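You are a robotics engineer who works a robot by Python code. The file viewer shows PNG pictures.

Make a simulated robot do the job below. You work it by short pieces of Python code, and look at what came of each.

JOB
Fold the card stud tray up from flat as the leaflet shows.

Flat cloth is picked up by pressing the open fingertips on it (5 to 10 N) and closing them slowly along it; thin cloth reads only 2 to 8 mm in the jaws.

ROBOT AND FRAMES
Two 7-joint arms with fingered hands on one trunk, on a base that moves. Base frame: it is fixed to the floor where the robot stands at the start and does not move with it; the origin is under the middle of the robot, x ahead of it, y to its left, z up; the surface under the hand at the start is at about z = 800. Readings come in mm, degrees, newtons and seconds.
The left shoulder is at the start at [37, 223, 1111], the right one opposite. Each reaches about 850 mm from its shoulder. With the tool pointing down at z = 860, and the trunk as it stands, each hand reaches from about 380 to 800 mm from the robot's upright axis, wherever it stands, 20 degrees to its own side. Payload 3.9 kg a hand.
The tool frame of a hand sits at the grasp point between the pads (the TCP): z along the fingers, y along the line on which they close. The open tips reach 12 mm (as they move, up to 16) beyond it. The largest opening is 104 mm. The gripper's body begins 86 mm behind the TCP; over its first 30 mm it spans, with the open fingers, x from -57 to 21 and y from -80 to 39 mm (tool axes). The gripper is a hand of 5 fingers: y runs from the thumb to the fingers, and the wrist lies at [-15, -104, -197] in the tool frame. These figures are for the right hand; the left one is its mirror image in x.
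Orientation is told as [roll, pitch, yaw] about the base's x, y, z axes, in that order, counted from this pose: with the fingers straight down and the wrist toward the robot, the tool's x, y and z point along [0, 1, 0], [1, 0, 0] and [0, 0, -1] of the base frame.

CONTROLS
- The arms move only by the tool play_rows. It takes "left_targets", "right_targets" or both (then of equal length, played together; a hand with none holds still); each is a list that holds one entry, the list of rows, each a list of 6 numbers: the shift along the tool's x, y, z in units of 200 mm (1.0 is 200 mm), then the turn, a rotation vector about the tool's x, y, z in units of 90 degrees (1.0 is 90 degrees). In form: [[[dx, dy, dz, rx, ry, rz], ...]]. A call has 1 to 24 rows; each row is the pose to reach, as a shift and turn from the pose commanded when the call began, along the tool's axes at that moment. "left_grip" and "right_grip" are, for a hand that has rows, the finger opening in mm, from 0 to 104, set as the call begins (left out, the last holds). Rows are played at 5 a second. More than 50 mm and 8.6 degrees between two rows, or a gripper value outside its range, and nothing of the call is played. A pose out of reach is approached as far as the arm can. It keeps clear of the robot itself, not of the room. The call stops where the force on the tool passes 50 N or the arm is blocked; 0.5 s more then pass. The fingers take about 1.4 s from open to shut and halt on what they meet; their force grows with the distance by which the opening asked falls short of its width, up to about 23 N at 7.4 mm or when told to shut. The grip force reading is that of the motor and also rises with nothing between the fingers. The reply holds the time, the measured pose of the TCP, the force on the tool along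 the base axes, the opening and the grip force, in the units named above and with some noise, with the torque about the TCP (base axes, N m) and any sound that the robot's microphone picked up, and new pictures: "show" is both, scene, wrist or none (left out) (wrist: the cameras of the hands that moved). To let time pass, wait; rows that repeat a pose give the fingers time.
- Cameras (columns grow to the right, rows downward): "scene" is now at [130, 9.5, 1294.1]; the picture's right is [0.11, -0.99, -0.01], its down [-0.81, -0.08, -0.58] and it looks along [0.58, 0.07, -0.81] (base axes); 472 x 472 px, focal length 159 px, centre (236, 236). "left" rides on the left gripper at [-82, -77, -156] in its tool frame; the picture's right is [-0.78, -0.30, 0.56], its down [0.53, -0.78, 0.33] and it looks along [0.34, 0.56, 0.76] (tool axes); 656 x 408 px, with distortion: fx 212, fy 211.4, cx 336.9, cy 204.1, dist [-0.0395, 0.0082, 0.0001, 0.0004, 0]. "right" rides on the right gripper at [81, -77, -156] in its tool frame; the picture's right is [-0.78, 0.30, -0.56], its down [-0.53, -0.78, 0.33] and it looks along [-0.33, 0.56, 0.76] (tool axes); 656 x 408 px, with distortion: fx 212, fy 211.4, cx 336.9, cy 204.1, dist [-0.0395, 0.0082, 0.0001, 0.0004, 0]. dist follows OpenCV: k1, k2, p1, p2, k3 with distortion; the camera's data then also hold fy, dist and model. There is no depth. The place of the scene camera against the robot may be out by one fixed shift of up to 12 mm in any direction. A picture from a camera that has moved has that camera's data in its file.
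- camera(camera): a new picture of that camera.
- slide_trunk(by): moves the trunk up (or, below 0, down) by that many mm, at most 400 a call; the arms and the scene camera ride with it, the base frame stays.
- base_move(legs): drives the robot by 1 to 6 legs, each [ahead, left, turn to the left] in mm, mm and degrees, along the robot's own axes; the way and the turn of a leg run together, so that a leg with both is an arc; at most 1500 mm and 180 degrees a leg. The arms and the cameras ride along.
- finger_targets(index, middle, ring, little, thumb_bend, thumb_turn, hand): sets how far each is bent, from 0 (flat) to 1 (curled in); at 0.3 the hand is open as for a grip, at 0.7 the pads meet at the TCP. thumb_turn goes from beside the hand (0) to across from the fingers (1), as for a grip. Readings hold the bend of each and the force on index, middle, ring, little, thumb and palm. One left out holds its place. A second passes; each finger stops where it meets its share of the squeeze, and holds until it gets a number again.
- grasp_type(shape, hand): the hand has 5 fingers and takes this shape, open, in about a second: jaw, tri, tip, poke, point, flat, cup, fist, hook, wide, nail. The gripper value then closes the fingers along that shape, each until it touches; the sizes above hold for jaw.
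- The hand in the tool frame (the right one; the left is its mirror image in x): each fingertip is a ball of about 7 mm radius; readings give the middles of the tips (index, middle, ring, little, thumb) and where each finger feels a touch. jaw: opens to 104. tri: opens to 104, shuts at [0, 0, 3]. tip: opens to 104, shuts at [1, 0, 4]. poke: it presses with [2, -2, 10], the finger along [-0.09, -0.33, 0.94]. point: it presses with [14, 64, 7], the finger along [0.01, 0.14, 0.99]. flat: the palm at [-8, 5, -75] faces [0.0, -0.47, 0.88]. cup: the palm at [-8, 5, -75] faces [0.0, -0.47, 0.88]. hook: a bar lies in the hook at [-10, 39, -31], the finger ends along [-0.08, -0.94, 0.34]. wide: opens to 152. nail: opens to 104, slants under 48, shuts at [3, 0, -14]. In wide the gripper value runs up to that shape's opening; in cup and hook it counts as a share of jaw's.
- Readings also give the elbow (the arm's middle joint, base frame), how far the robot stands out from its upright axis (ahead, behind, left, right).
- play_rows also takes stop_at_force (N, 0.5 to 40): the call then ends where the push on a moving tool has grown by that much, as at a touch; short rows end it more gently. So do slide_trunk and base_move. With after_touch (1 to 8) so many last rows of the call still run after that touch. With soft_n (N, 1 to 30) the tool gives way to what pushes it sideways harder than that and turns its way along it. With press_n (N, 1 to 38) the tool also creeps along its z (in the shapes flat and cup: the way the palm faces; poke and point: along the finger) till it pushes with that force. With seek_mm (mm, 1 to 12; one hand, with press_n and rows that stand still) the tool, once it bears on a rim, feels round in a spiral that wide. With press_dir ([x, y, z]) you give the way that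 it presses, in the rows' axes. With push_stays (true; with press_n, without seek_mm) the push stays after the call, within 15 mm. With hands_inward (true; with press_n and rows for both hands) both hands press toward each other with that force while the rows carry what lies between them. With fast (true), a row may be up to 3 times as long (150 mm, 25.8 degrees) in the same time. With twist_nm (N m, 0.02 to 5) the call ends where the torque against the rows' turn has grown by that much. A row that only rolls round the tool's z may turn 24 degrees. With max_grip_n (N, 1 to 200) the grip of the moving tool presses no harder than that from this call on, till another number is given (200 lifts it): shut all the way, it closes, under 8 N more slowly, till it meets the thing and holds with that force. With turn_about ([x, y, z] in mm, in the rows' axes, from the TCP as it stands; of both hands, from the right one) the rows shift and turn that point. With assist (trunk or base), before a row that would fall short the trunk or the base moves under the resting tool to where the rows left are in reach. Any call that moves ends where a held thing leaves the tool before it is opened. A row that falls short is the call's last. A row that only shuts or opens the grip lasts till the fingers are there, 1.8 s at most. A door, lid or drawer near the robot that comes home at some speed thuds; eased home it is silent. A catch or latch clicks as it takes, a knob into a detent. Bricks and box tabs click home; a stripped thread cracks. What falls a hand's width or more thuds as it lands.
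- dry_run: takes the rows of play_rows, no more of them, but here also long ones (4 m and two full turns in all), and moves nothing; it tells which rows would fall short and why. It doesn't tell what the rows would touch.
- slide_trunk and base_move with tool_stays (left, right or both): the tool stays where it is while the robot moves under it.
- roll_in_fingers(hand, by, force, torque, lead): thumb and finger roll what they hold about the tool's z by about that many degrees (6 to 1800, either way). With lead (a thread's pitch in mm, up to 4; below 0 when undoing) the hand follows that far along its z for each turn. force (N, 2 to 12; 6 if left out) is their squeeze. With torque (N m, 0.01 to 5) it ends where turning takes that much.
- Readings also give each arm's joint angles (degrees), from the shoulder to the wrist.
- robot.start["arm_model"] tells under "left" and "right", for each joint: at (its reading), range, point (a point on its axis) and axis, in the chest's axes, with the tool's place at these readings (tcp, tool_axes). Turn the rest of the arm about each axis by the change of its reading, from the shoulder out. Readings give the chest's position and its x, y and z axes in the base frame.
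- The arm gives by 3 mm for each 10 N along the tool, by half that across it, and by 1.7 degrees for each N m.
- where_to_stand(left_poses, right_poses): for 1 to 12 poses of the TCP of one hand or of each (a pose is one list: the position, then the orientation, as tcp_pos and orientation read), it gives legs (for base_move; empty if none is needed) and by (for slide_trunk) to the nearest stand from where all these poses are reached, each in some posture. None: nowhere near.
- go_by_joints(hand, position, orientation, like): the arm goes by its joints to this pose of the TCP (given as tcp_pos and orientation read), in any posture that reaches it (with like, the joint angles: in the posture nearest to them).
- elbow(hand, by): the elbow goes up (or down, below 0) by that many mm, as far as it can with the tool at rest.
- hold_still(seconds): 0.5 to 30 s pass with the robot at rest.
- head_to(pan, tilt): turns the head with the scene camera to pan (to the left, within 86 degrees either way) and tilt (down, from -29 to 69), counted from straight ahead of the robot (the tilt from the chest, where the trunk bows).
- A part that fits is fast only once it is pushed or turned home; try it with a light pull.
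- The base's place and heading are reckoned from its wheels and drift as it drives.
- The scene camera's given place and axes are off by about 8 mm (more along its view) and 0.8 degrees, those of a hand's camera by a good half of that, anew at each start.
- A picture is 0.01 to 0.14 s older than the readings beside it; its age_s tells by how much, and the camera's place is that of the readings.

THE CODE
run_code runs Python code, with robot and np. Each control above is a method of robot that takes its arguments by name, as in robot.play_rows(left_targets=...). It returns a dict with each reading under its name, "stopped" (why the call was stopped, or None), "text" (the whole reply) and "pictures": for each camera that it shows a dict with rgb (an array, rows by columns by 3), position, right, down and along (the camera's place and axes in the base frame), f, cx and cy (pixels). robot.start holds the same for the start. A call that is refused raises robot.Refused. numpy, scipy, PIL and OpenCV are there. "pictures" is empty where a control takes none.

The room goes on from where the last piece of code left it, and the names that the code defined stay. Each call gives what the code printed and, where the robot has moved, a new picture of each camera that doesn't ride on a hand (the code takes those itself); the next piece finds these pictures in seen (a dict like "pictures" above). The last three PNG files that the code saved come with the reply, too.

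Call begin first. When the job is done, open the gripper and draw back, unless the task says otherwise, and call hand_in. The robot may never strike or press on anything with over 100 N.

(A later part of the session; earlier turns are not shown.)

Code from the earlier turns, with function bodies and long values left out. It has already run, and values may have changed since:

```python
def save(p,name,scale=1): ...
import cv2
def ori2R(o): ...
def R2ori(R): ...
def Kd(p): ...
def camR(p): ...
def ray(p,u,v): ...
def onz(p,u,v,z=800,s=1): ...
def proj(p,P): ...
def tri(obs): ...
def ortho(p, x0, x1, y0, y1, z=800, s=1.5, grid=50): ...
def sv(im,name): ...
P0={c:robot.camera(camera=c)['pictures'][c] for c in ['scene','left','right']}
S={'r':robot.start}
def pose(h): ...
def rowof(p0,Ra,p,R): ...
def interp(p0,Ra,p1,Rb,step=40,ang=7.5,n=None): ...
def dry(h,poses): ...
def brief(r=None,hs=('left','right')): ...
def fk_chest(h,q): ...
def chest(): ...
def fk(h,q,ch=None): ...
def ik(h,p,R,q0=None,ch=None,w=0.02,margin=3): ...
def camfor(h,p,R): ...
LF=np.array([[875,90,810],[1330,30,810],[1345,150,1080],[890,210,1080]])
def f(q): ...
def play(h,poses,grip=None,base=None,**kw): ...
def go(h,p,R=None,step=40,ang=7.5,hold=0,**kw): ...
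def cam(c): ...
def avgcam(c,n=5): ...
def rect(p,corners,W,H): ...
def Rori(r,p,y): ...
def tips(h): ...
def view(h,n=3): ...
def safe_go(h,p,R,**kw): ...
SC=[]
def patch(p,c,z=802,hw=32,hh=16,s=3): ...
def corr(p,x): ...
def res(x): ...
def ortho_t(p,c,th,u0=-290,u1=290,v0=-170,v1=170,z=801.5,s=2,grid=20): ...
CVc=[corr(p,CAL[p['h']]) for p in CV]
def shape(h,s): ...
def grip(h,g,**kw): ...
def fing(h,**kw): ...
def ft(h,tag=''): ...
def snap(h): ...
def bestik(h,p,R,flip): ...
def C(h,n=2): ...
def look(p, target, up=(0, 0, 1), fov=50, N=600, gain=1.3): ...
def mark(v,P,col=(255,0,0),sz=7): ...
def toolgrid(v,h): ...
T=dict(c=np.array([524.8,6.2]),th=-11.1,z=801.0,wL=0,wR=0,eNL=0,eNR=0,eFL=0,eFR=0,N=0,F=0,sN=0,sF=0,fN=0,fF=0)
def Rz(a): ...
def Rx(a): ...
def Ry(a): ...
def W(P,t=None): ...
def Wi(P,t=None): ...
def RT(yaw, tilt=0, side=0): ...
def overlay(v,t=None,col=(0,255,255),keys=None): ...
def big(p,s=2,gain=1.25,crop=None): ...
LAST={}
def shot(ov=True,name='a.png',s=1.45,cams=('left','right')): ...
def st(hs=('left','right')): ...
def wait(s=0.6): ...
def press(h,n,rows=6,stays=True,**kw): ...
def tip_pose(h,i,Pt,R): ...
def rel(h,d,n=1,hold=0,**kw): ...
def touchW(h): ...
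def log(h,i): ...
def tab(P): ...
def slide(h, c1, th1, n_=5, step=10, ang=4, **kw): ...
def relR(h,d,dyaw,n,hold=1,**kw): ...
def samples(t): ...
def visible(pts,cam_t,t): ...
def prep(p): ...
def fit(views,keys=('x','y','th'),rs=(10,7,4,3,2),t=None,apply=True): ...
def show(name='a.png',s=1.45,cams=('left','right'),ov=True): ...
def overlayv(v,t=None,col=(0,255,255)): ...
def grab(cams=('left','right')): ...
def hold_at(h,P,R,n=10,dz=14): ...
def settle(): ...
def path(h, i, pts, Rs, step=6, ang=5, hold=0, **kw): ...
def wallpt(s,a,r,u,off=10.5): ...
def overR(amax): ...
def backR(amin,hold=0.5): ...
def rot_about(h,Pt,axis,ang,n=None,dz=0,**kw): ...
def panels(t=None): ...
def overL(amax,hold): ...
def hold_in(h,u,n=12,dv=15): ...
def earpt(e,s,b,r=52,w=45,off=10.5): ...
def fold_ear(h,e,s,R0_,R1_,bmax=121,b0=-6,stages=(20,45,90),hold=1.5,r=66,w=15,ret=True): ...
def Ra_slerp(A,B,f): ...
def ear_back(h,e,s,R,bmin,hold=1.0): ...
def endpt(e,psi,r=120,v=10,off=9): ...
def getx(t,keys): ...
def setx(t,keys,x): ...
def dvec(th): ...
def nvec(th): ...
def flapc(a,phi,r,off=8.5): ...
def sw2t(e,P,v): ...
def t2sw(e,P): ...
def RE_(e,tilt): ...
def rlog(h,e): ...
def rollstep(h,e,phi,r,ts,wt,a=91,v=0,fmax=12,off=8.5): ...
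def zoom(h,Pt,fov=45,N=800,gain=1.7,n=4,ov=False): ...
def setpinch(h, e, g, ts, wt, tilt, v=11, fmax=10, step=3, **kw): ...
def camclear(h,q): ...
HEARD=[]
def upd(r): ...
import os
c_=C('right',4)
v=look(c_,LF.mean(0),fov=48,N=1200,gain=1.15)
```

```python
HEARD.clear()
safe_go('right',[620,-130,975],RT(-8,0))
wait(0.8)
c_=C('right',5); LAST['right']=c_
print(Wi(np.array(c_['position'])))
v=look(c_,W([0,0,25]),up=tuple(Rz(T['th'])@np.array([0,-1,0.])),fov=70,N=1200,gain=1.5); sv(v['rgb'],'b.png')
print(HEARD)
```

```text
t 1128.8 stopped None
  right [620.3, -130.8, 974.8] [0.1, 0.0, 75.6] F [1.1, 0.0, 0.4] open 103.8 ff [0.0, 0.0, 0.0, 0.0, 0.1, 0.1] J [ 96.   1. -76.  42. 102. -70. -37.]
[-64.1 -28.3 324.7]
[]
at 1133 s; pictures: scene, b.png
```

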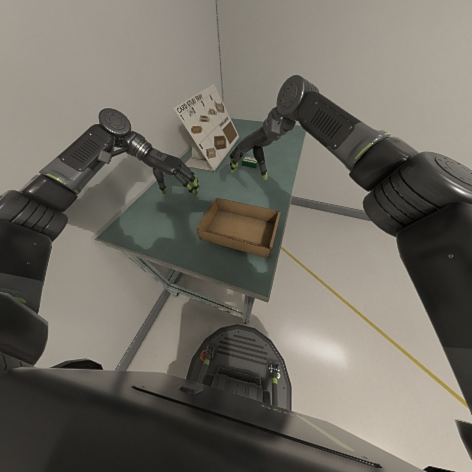

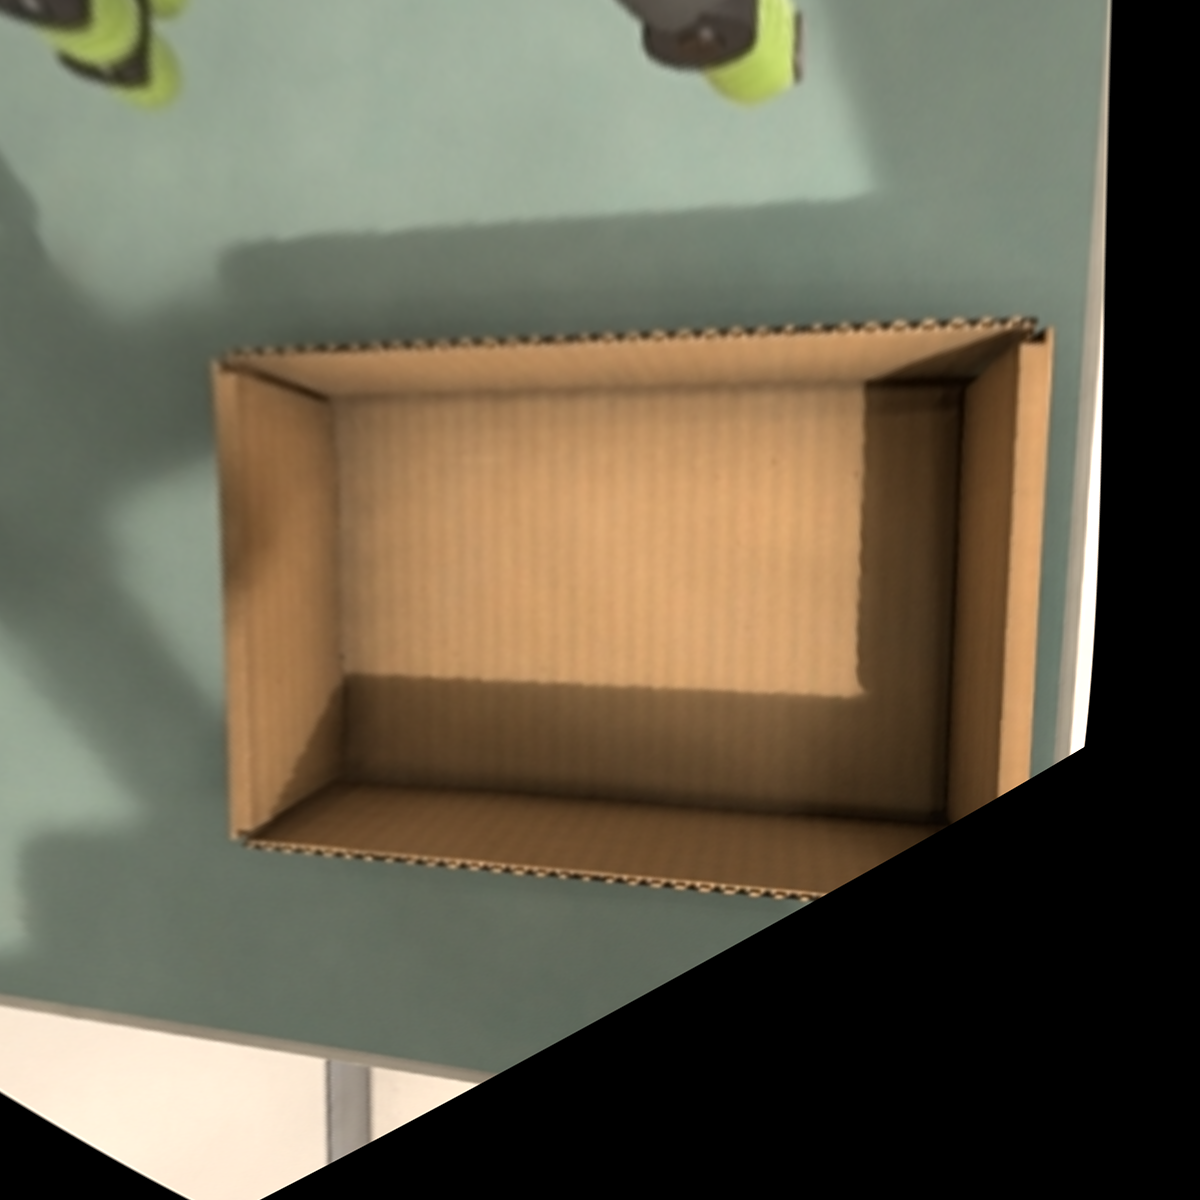

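```python
HEARD.clear()
safe_go('right',[500,-370,1010],RT(-8,8))
rel('left',[20,0,60],3)
r=wait(15)
print(HEARD, r['left_opening'], r['right_opening'])
st()
now=robot.camera(camera='scene')['pictures']['scene']; st0=robot.start['pictures']['scene']
def top(p,z):
    xs=np.arange(1500,200,-1.5); ys=np.arange(500,-450,-1.5)
    Yg,Xg=np.meshgrid(ys,xs); P=np.stack([Xg,Yg,np.full_like(Xg,z)],-1).reshape(-1,3)
    uv=proj(p,P).astype(np.float32)
    return cv2.remap(np.asarray(p['rgb']),uv[:,0].reshape(Xg.shape),uv[:,1].reshape(Xg.shape),cv2.INTER_CUBIC)
sv(np.hstack([top(st0,812),top(now,812)]),'a.png')
vs=grab(); fit(vs,keys=('x','y','th','wL','wR','N','F'),rs=(5,4,3,2),apply=False)
show('b.png',ov=False)
```

```text
t 1137.3 stopped None
  right [498.3, -372.1, 1008.3] [-0.2, -8.3, 75.7] F [-0.1, -0.3, -0.8] open 103.8 ff [0.1, 0.0, 0.0, 0.0, 0.1, 0.1] J [ 89.  53. -68.  96. 113. -69. -35.]
[] 95.7 103.8
left tcp [238.2  -3.1 192.9] F [-0.  0.  0.] ff [0.1, 0.0, 0.1, 0.0, 0.0, 0.0] tips [[181.0, -5.0, 199.0], [181.0, -21.0, 198.0], [184.0, -38.0, 201.0], [192.0, -54.0, 220.0], [297.0, 5.0, 183.0]]
right tcp [-252.2  -21.9  208.3] F [0.  0.  0.1] ff [0.1, 0.0, 0.1, 0.0, 0.0, 0.1] tips [[-195.0, -23.0, 213.0], [-195.0, -41.0, 213.0], [-198.0, -57.0, 217.0], [-205.0, -70.0, 234.0], [-310.0, -14.0, 198.0]]
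fit {'x': (505.2, 0.3), 'y': (-121.7, 0.4), 'th': (83.3, 0.1), 'wL': (89.5, 0.4), 'wR': (87.2, 0.6), 'N': (94.3, 1.2), 'F': (90.9, 0.8)} n 265 med 0.43
at 1158 s; pictures: scene, a.png, b.png
```

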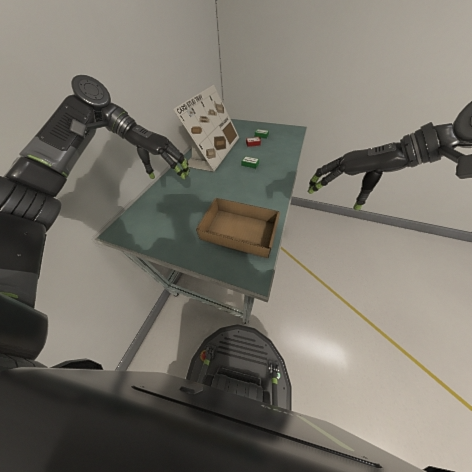

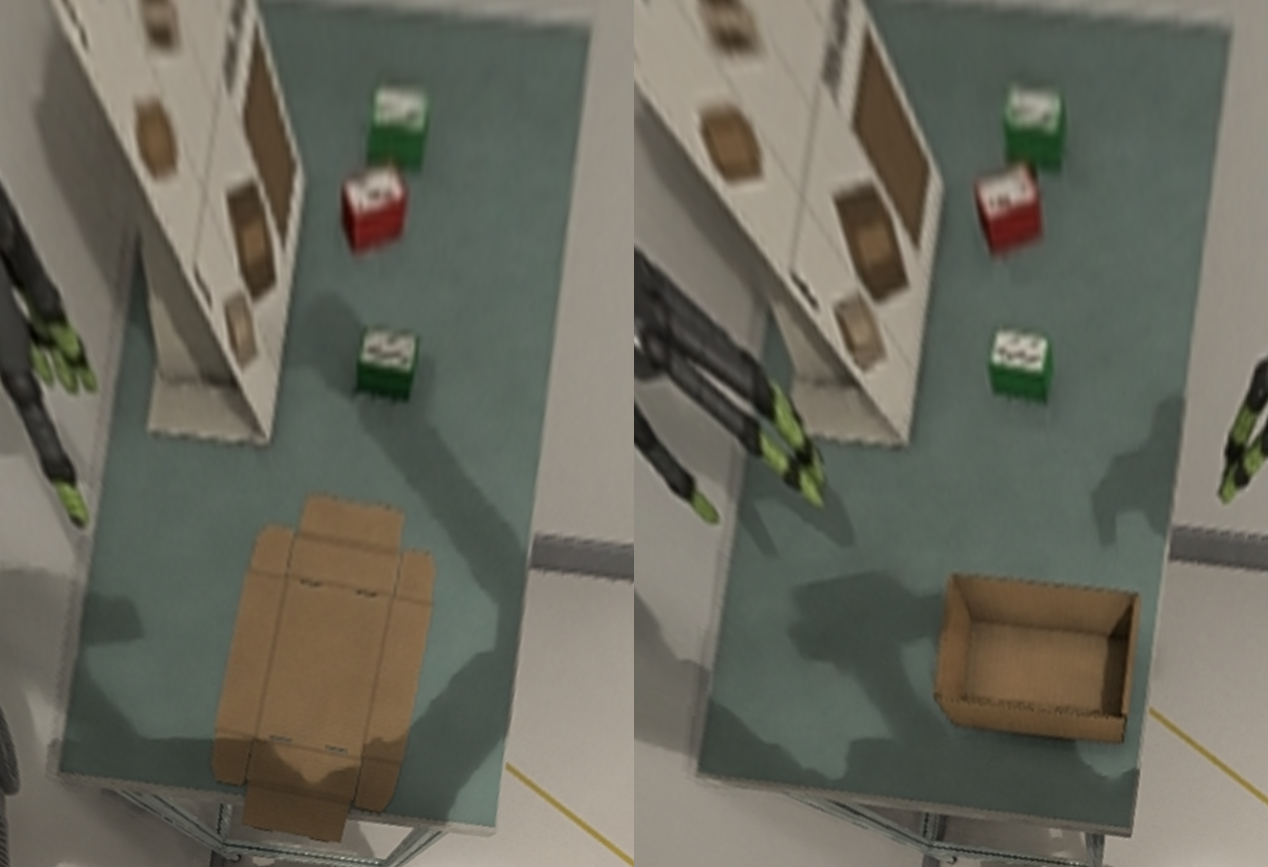

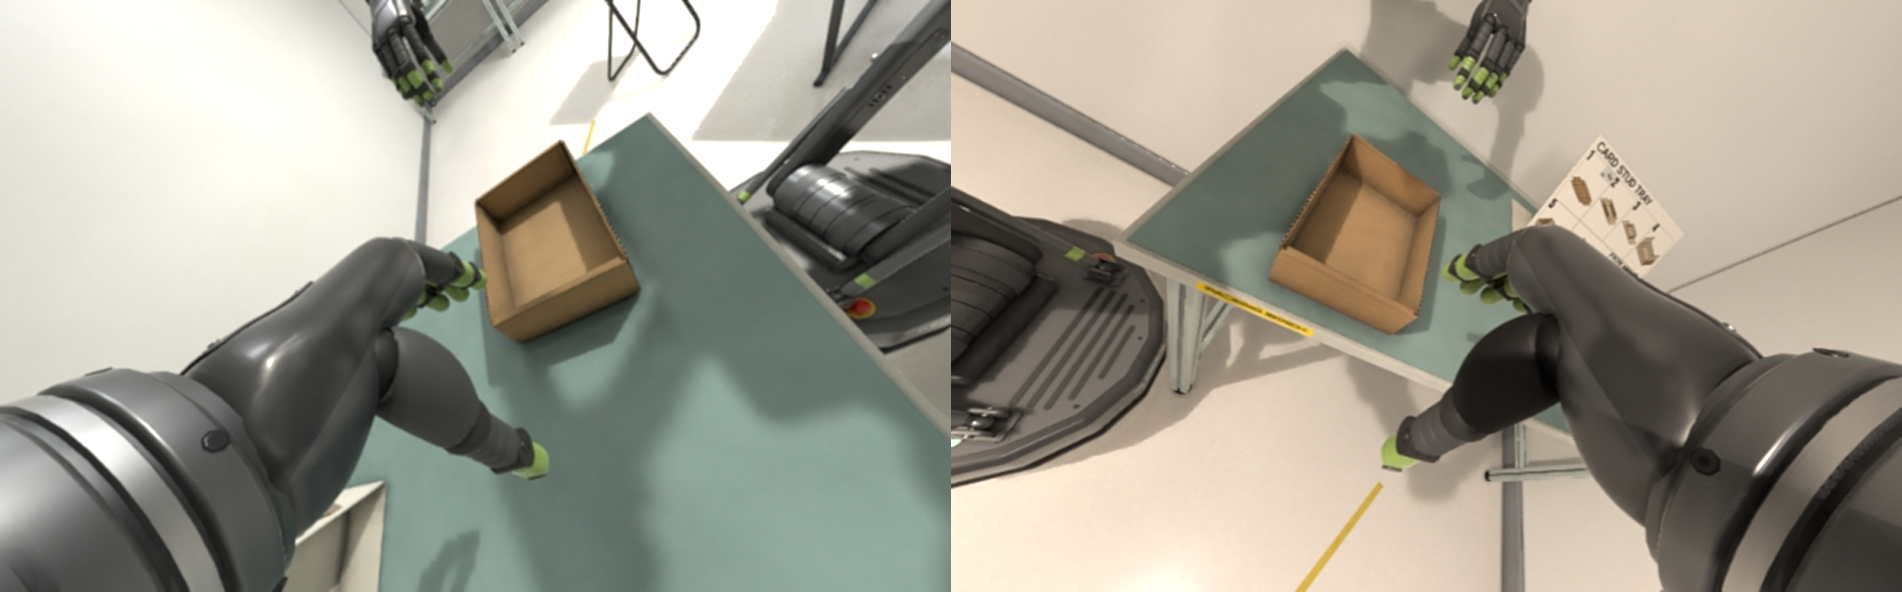

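```python
HEARD.clear()
grip('left',104)
r=wait(3)
print(r['left_opening'],r['right_opening'],r['left_contact_force'],r['right_contact_force'],HEARD)
v=zoom('left',[0,0,30],fov=50,gain=1.3); v2=zoom('right',[0,0,30],fov=45,gain=1.2); sv(np.hstack([v['rgb'],v2['rgb']]),'b.png')
```

```text
95.7 103.8 [0.6, -0.4, 0.2] [-0.4, 1.3, -0.5] []
at 1169 s; pictures: scene, b.png
```

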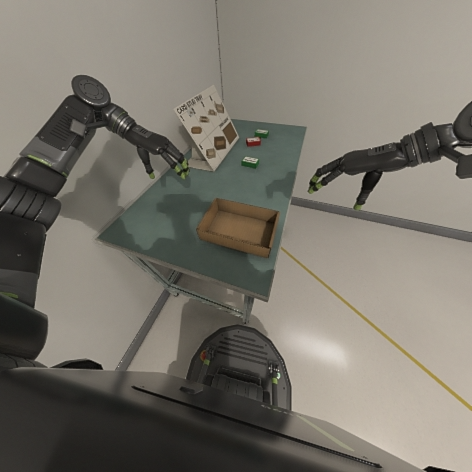

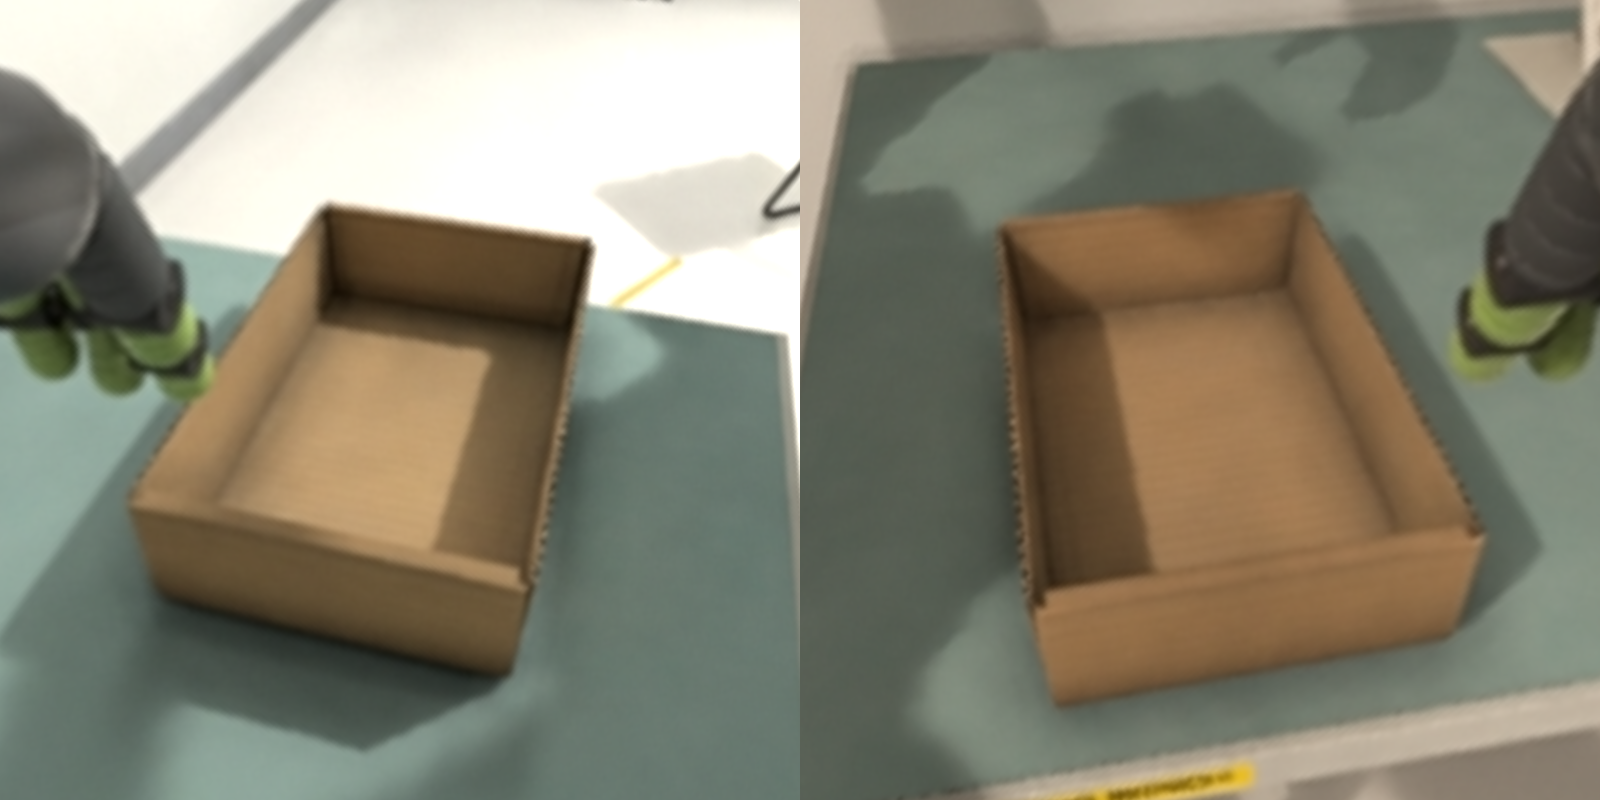

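```python
print({k:S['r'][k] for k in ['left_bend','right_bend','left_fingertips','right_fingertips','left_shape','left_grasp_force']})
va=zoom('left',[124,-15,60],fov=22,gain=1.4,n=6); vb=zoom('right',[124,-15,55],fov=14,gain=1.3,n=6)
sv(np.hstack([va['rgb'],vb['rgb']]),'b.png')
def desc(x,d=0):
    if isinstance(x,dict) and 'rgb' in x: return ('pic',np.shape(x['rgb']),np.round(x['position']).tolist())
    if isinstance(x,dict) and d<2: return {k:desc(v,d+1) for k,v in x.items() if isinstance(v,(dict,list))}
    if isinstance(x,list) and d<2: return [desc(v,d+1) for v in x[:8] if isinstance(v,(dict,list))]
    return None
for n in ['P0','V','PS','pl','pf','CV','CVc','SC','pc','v2','vc']:
    print(n,desc(globals().get(n)))
```

```text
{'left_bend': [0.31, 0.3, 0.3, 0.31, 0.34, 0.97], 'right_bend': [0.3, 0.3, 0.3, 0.32, 0.33, 0.97], 'left_fingertips': [[-5.8, 57.4, 1.9], [10.2, 59.1, 2.9], [26.6, 59.6, -0.4], [43.4, 55.7, -19.4], [0.3, -59.9, 1.3]], 'right_fingertips': [[6.3, 57.4, 3.3], [-10.9, 58.7, 4.1], [-27.3, 59.3, -0.1], [-41.5, 56.2, -18.3], [-0.2, -59.1, 2.2]], 'left_shape': 'jaw', 'left_grasp_force': 0.0}
P0 {'scene': ('pic', (472, 472, 3), [130.0, 10.0, 1294.0]), 'left': ('pic', (408, 656, 3), [463.0, 125.0, 1182.0]), 'right': ('pic', (408, 656, 3), [481.0, -204.0, 1270.0])}
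V [('pic', (408, 656, 3), [456.0, -140.0, 1156.0]), ('pic', (408, 656, 3), [352.0, -91.0, 1120.0]), ('pic', (408, 656, 3), [404.0, -109.0, 1007.0]), ('pic', (408, 656, 3), [403.0, -109.0, 967.0])]
PS [('pic', (472, 472, 3), [46.0, -102.0, 1318.0]), ('pic', (472, 472, 3), [107.0, -69.0, 1304.0])]
pl ('pic', (408, 656, 3), [425.0, 5.0, 969.0])
pf ('pic', (472, 472, 3), [121.0, -0.0, 1286.0])
CV [('pic', (408, 656, 3), [443.0, 54.0, 1116.0]), ('pic', (408, 656, 3), [353.0, 70.0, 1054.0]), ('pic', (408, 656, 3), [498.0, 100.0, 1080.0]), ('pic', (408, 656, 3), [324.0, 57.0, 1071.0]), ('pic', (408, 656, 3), [424.0, -38.0, 1068.0]), ('pic', (408, 656, 3), [444.0, -50.0, 1116.0]), ('pic', (408, 656, 3), [355.0, -55.0, 1054.0]), ('pic', (408, 656, 3), [497.0, -89.0, 1082.0])]
CVc [('pic', (408, 656, 3), [445.0, 57.0, 1115.0]), ('pic', (408, 656, 3), [356.0, 73.0, 1054.0]), ('pic', (408, 656, 3), [502.0, 101.0, 1080.0]), ('pic', (408, 656, 3), [327.0, 60.0, 1071.0]), ('pic', (408, 656, 3), [427.0, -35.0, 1069.0]), ('pic', (408, 656, 3), [445.0, -54.0, 1111.0]), ('pic', (408, 656, 3), [357.0, -58.0, 1049.0]), ('pic', (408, 656, 3), [499.0, -91.0, 1077.0])]
SC [('pic', (472, 472, 3), [128.0, -147.0, 1294.0]), ('pic', (472, 472, 3), [120.0, -109.0, 1295.0]), ('pic', (472, 472, 3), [108.0, -128.0, 1279.0]), ('pic', (472, 472, 3), [137.0, -121.0, 1311.0])]
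pc ('pic', (408, 656, 3), [775.0, -222.0, 1133.0])
v2 ('pic', (800, 800, 3), [398.0, -447.0, 1147.0])
vc ('pic', (800, 800, 3), [396.0, -226.0, 965.0])
at 1177 s; pictures: b.png
```

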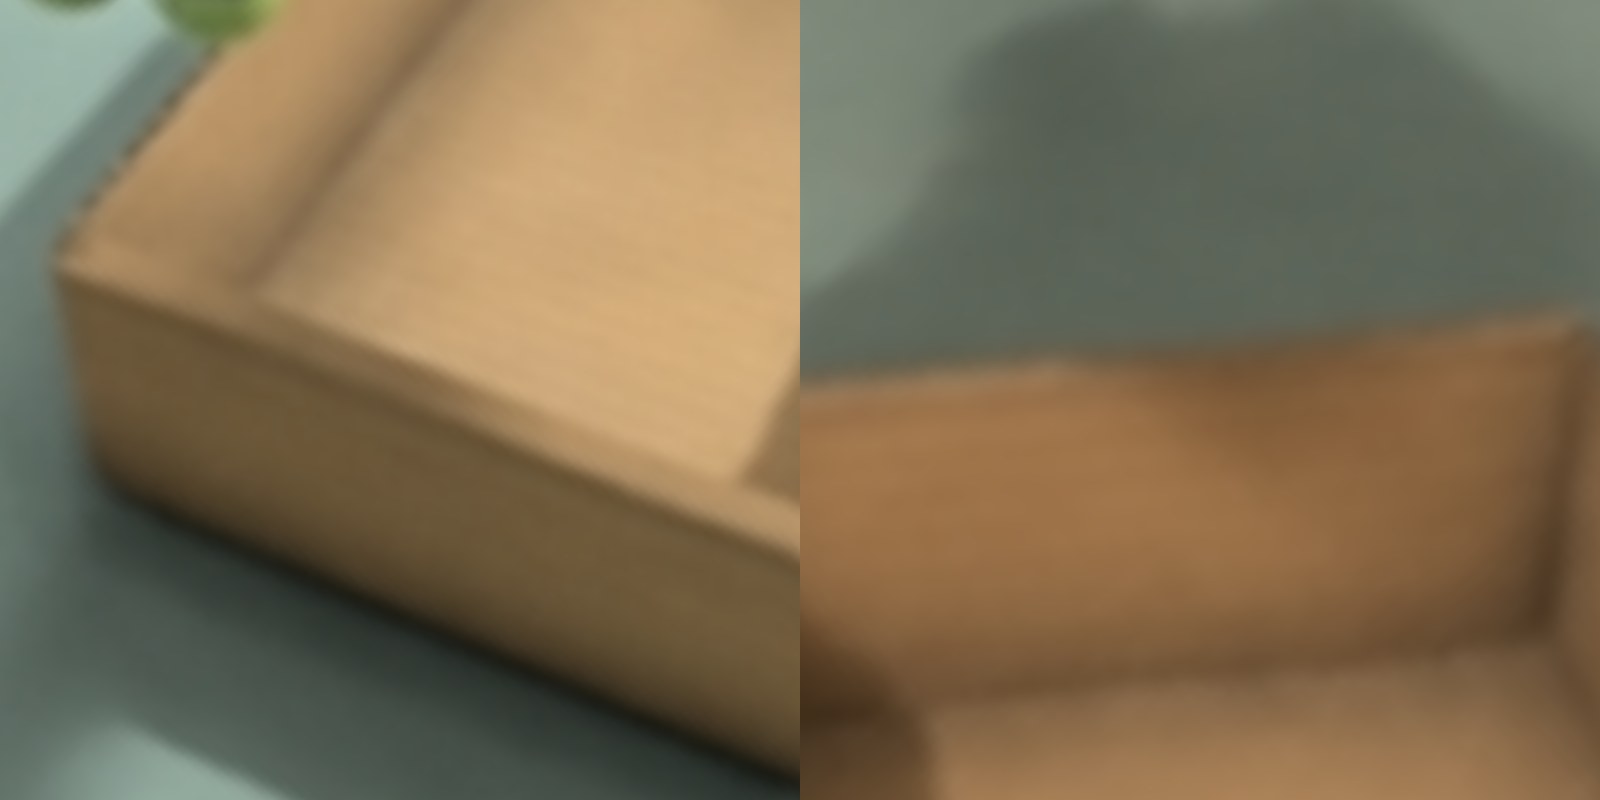

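```python
HEARD.clear()
p_,R_=pose('left')
safe_go('left',p_+np.array([-60,45,10]),R_)
wait(1.5)
va=zoom('left',[124,-15,60],fov=30,gain=1.4,n=5); vb=zoom('right',[124,-15,55],fov=20,gain=1.3,n=5)
sv(np.hstack([va['rgb'],vb['rgb']]),'b.png')
print(HEARD,S['r']['left_elbow'])
```

```text
t 1181.0 stopped None
  left [475.2, 160.9, 1002.8] [-0.3, -7.9, -88.6] F [0.0, -0.1, 0.0] open 95.7 ff [0.1, 0.0, 0.1, 0.0, 0.0, 0.0] J [  81.   62.  -54.   72.  121. -100.  -71.]
[] [198.8, 298.7, 1085.0]
at 1189 s; pictures: scene, b.png
```

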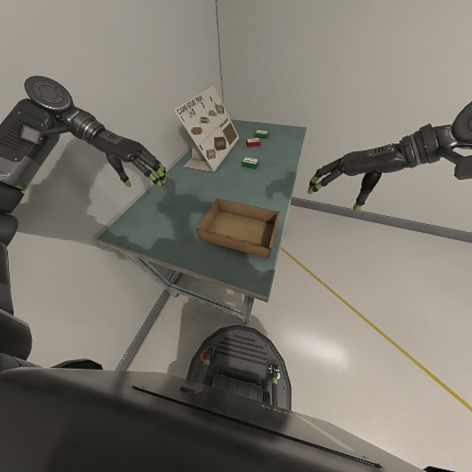

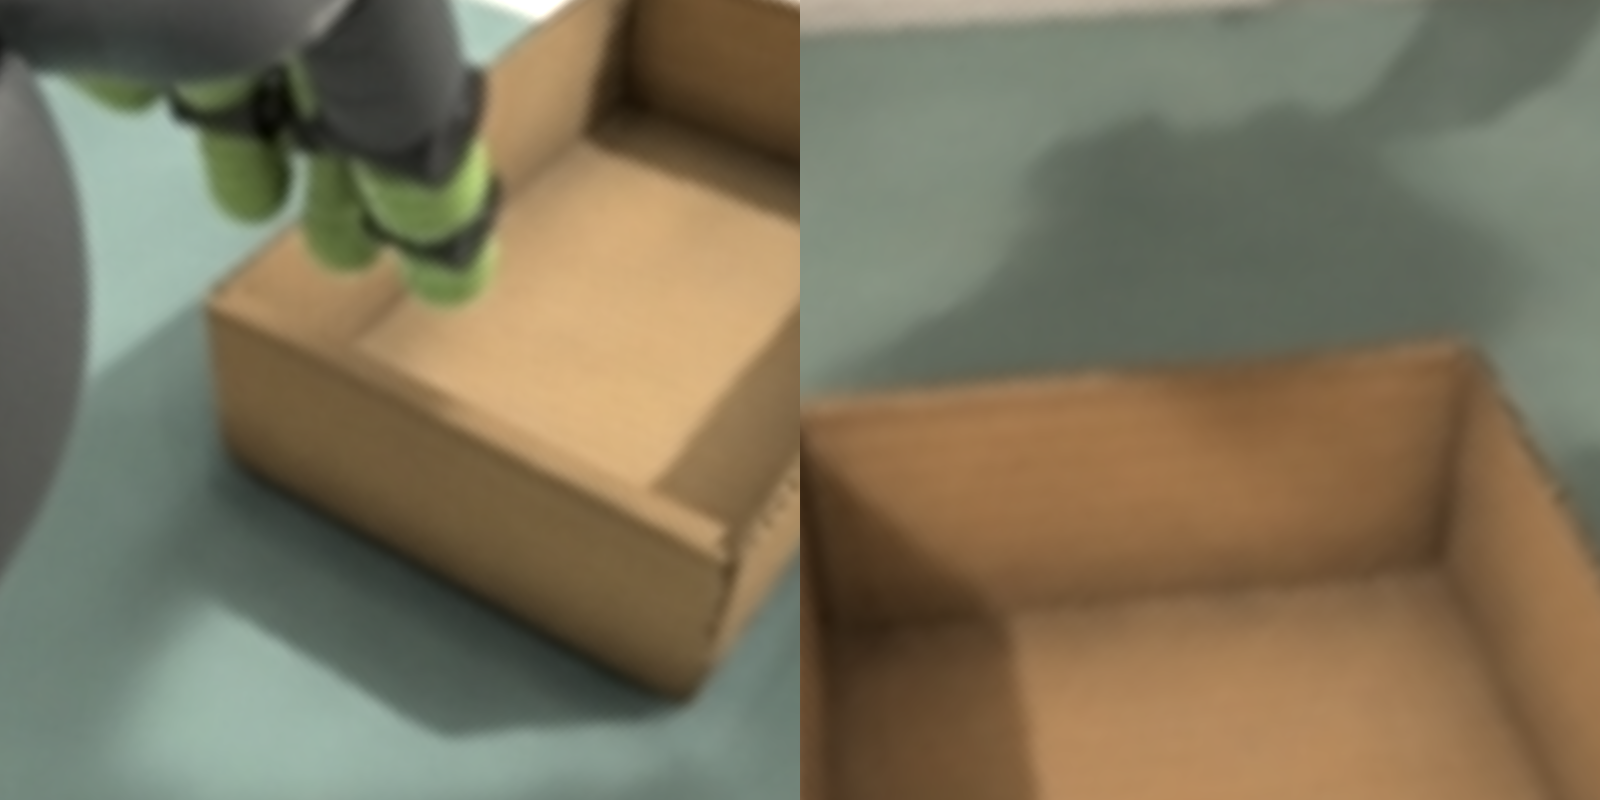

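```python
ims_=[]
for p_ in [CVc[0],CVc[2],CVc[5],CVc[7],SC[0],P0['scene']]:
    im=ortho(p_,600,780,-130,90,z=803,s=2.2,grid=0).astype(float)
    m=np.median(im[100:250,150:330],axis=(0,1))
    im=np.clip((im/m-1)*260+np.array([175,140,105]),0,255).astype(np.uint8)
    ims_.append(im)
sv(np.vstack([np.hstack(ims_[:3]),np.hstack(ims_[3:])]),'a.png')
```

```text
at 1189 s; pictures: a.png
```

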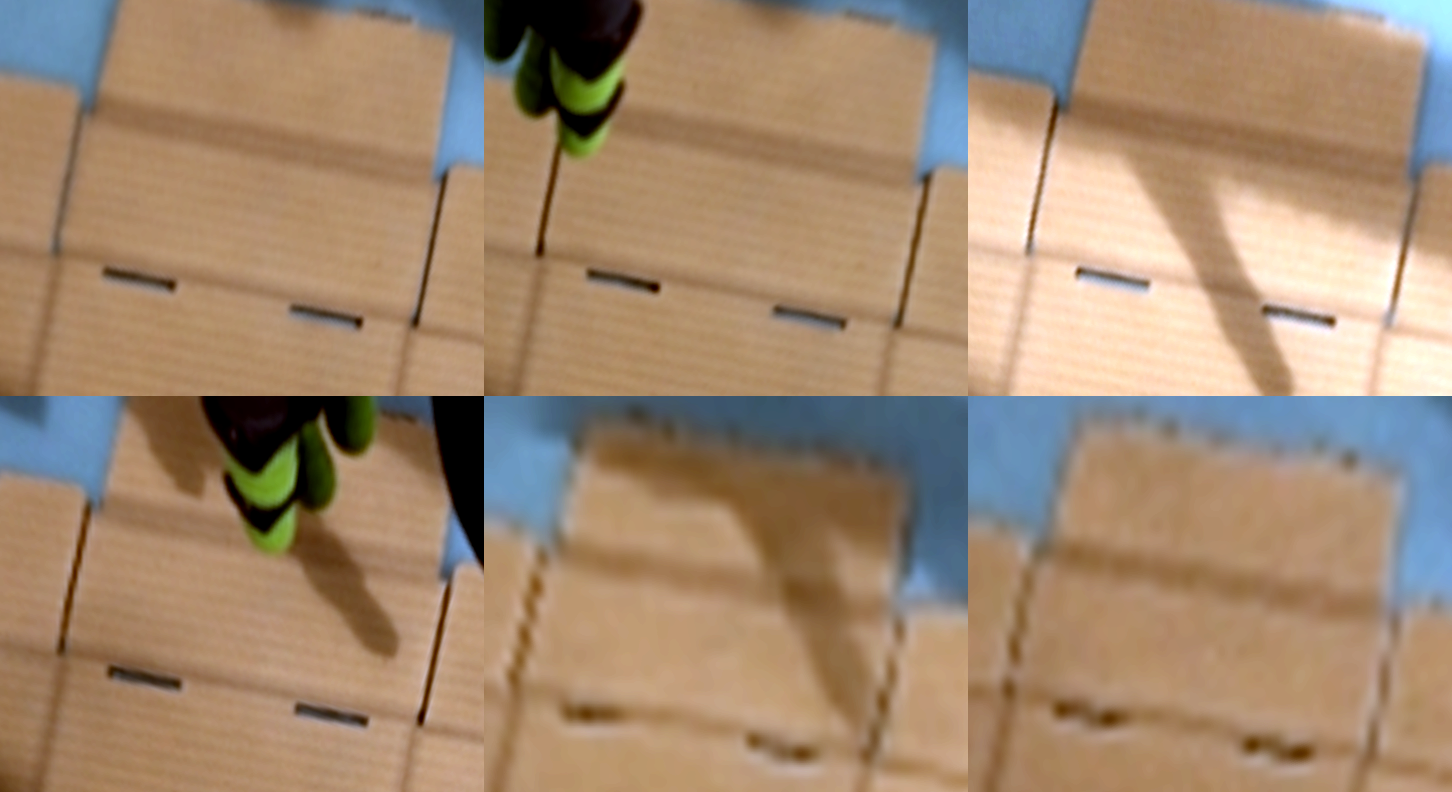

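```python
HEARD.clear()
r=upd(robot.slide_trunk(by=90)); print(r['stopped'],r['left_elbow'],r['left_tcp_pos'],r['right_tcp_pos'],r['left_contact_force'])
wait(1.0)
va=zoom('left',[124,-15,60],fov=26,gain=1.4,n=5); vb=zoom('right',[124,-15,55],fov=20,gain=1.3,n=5)
sv(np.hstack([va['rgb'],vb['rgb']]),'b.png')
print(HEARD)
```

```text
None [225.0, 255.5, 1131.4] [476.9, 161.2, 1092.0] [499.4, -372.0, 1099.1] [0.1, -0.1, 0.1]
[]
at 1200 s; pictures: scene, b.png
```

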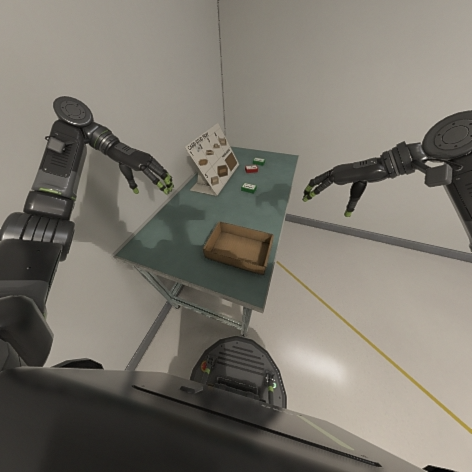

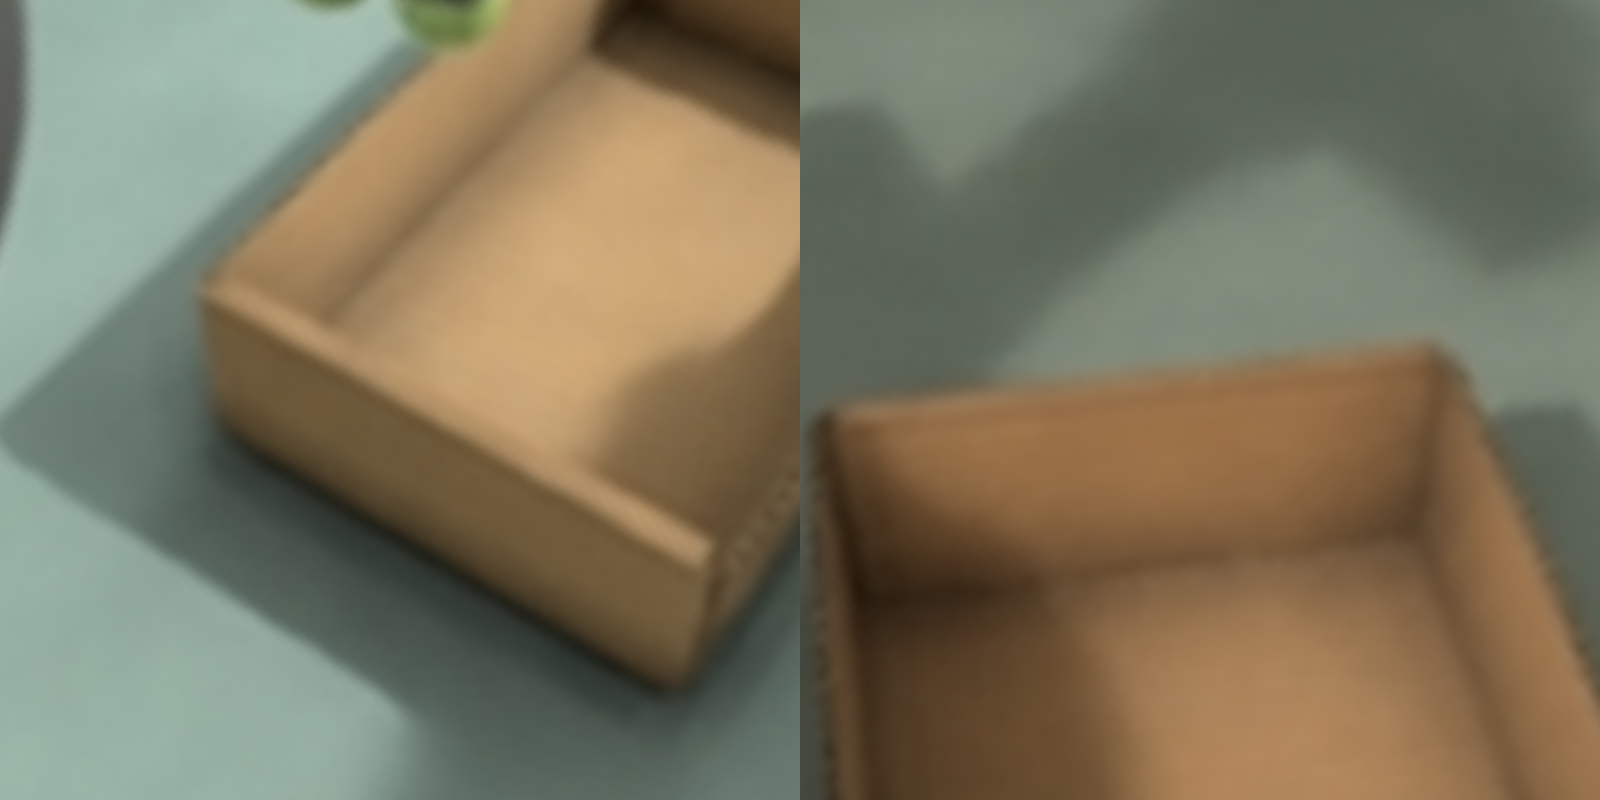

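Request:
hand_in()

```text
Handed in.
```

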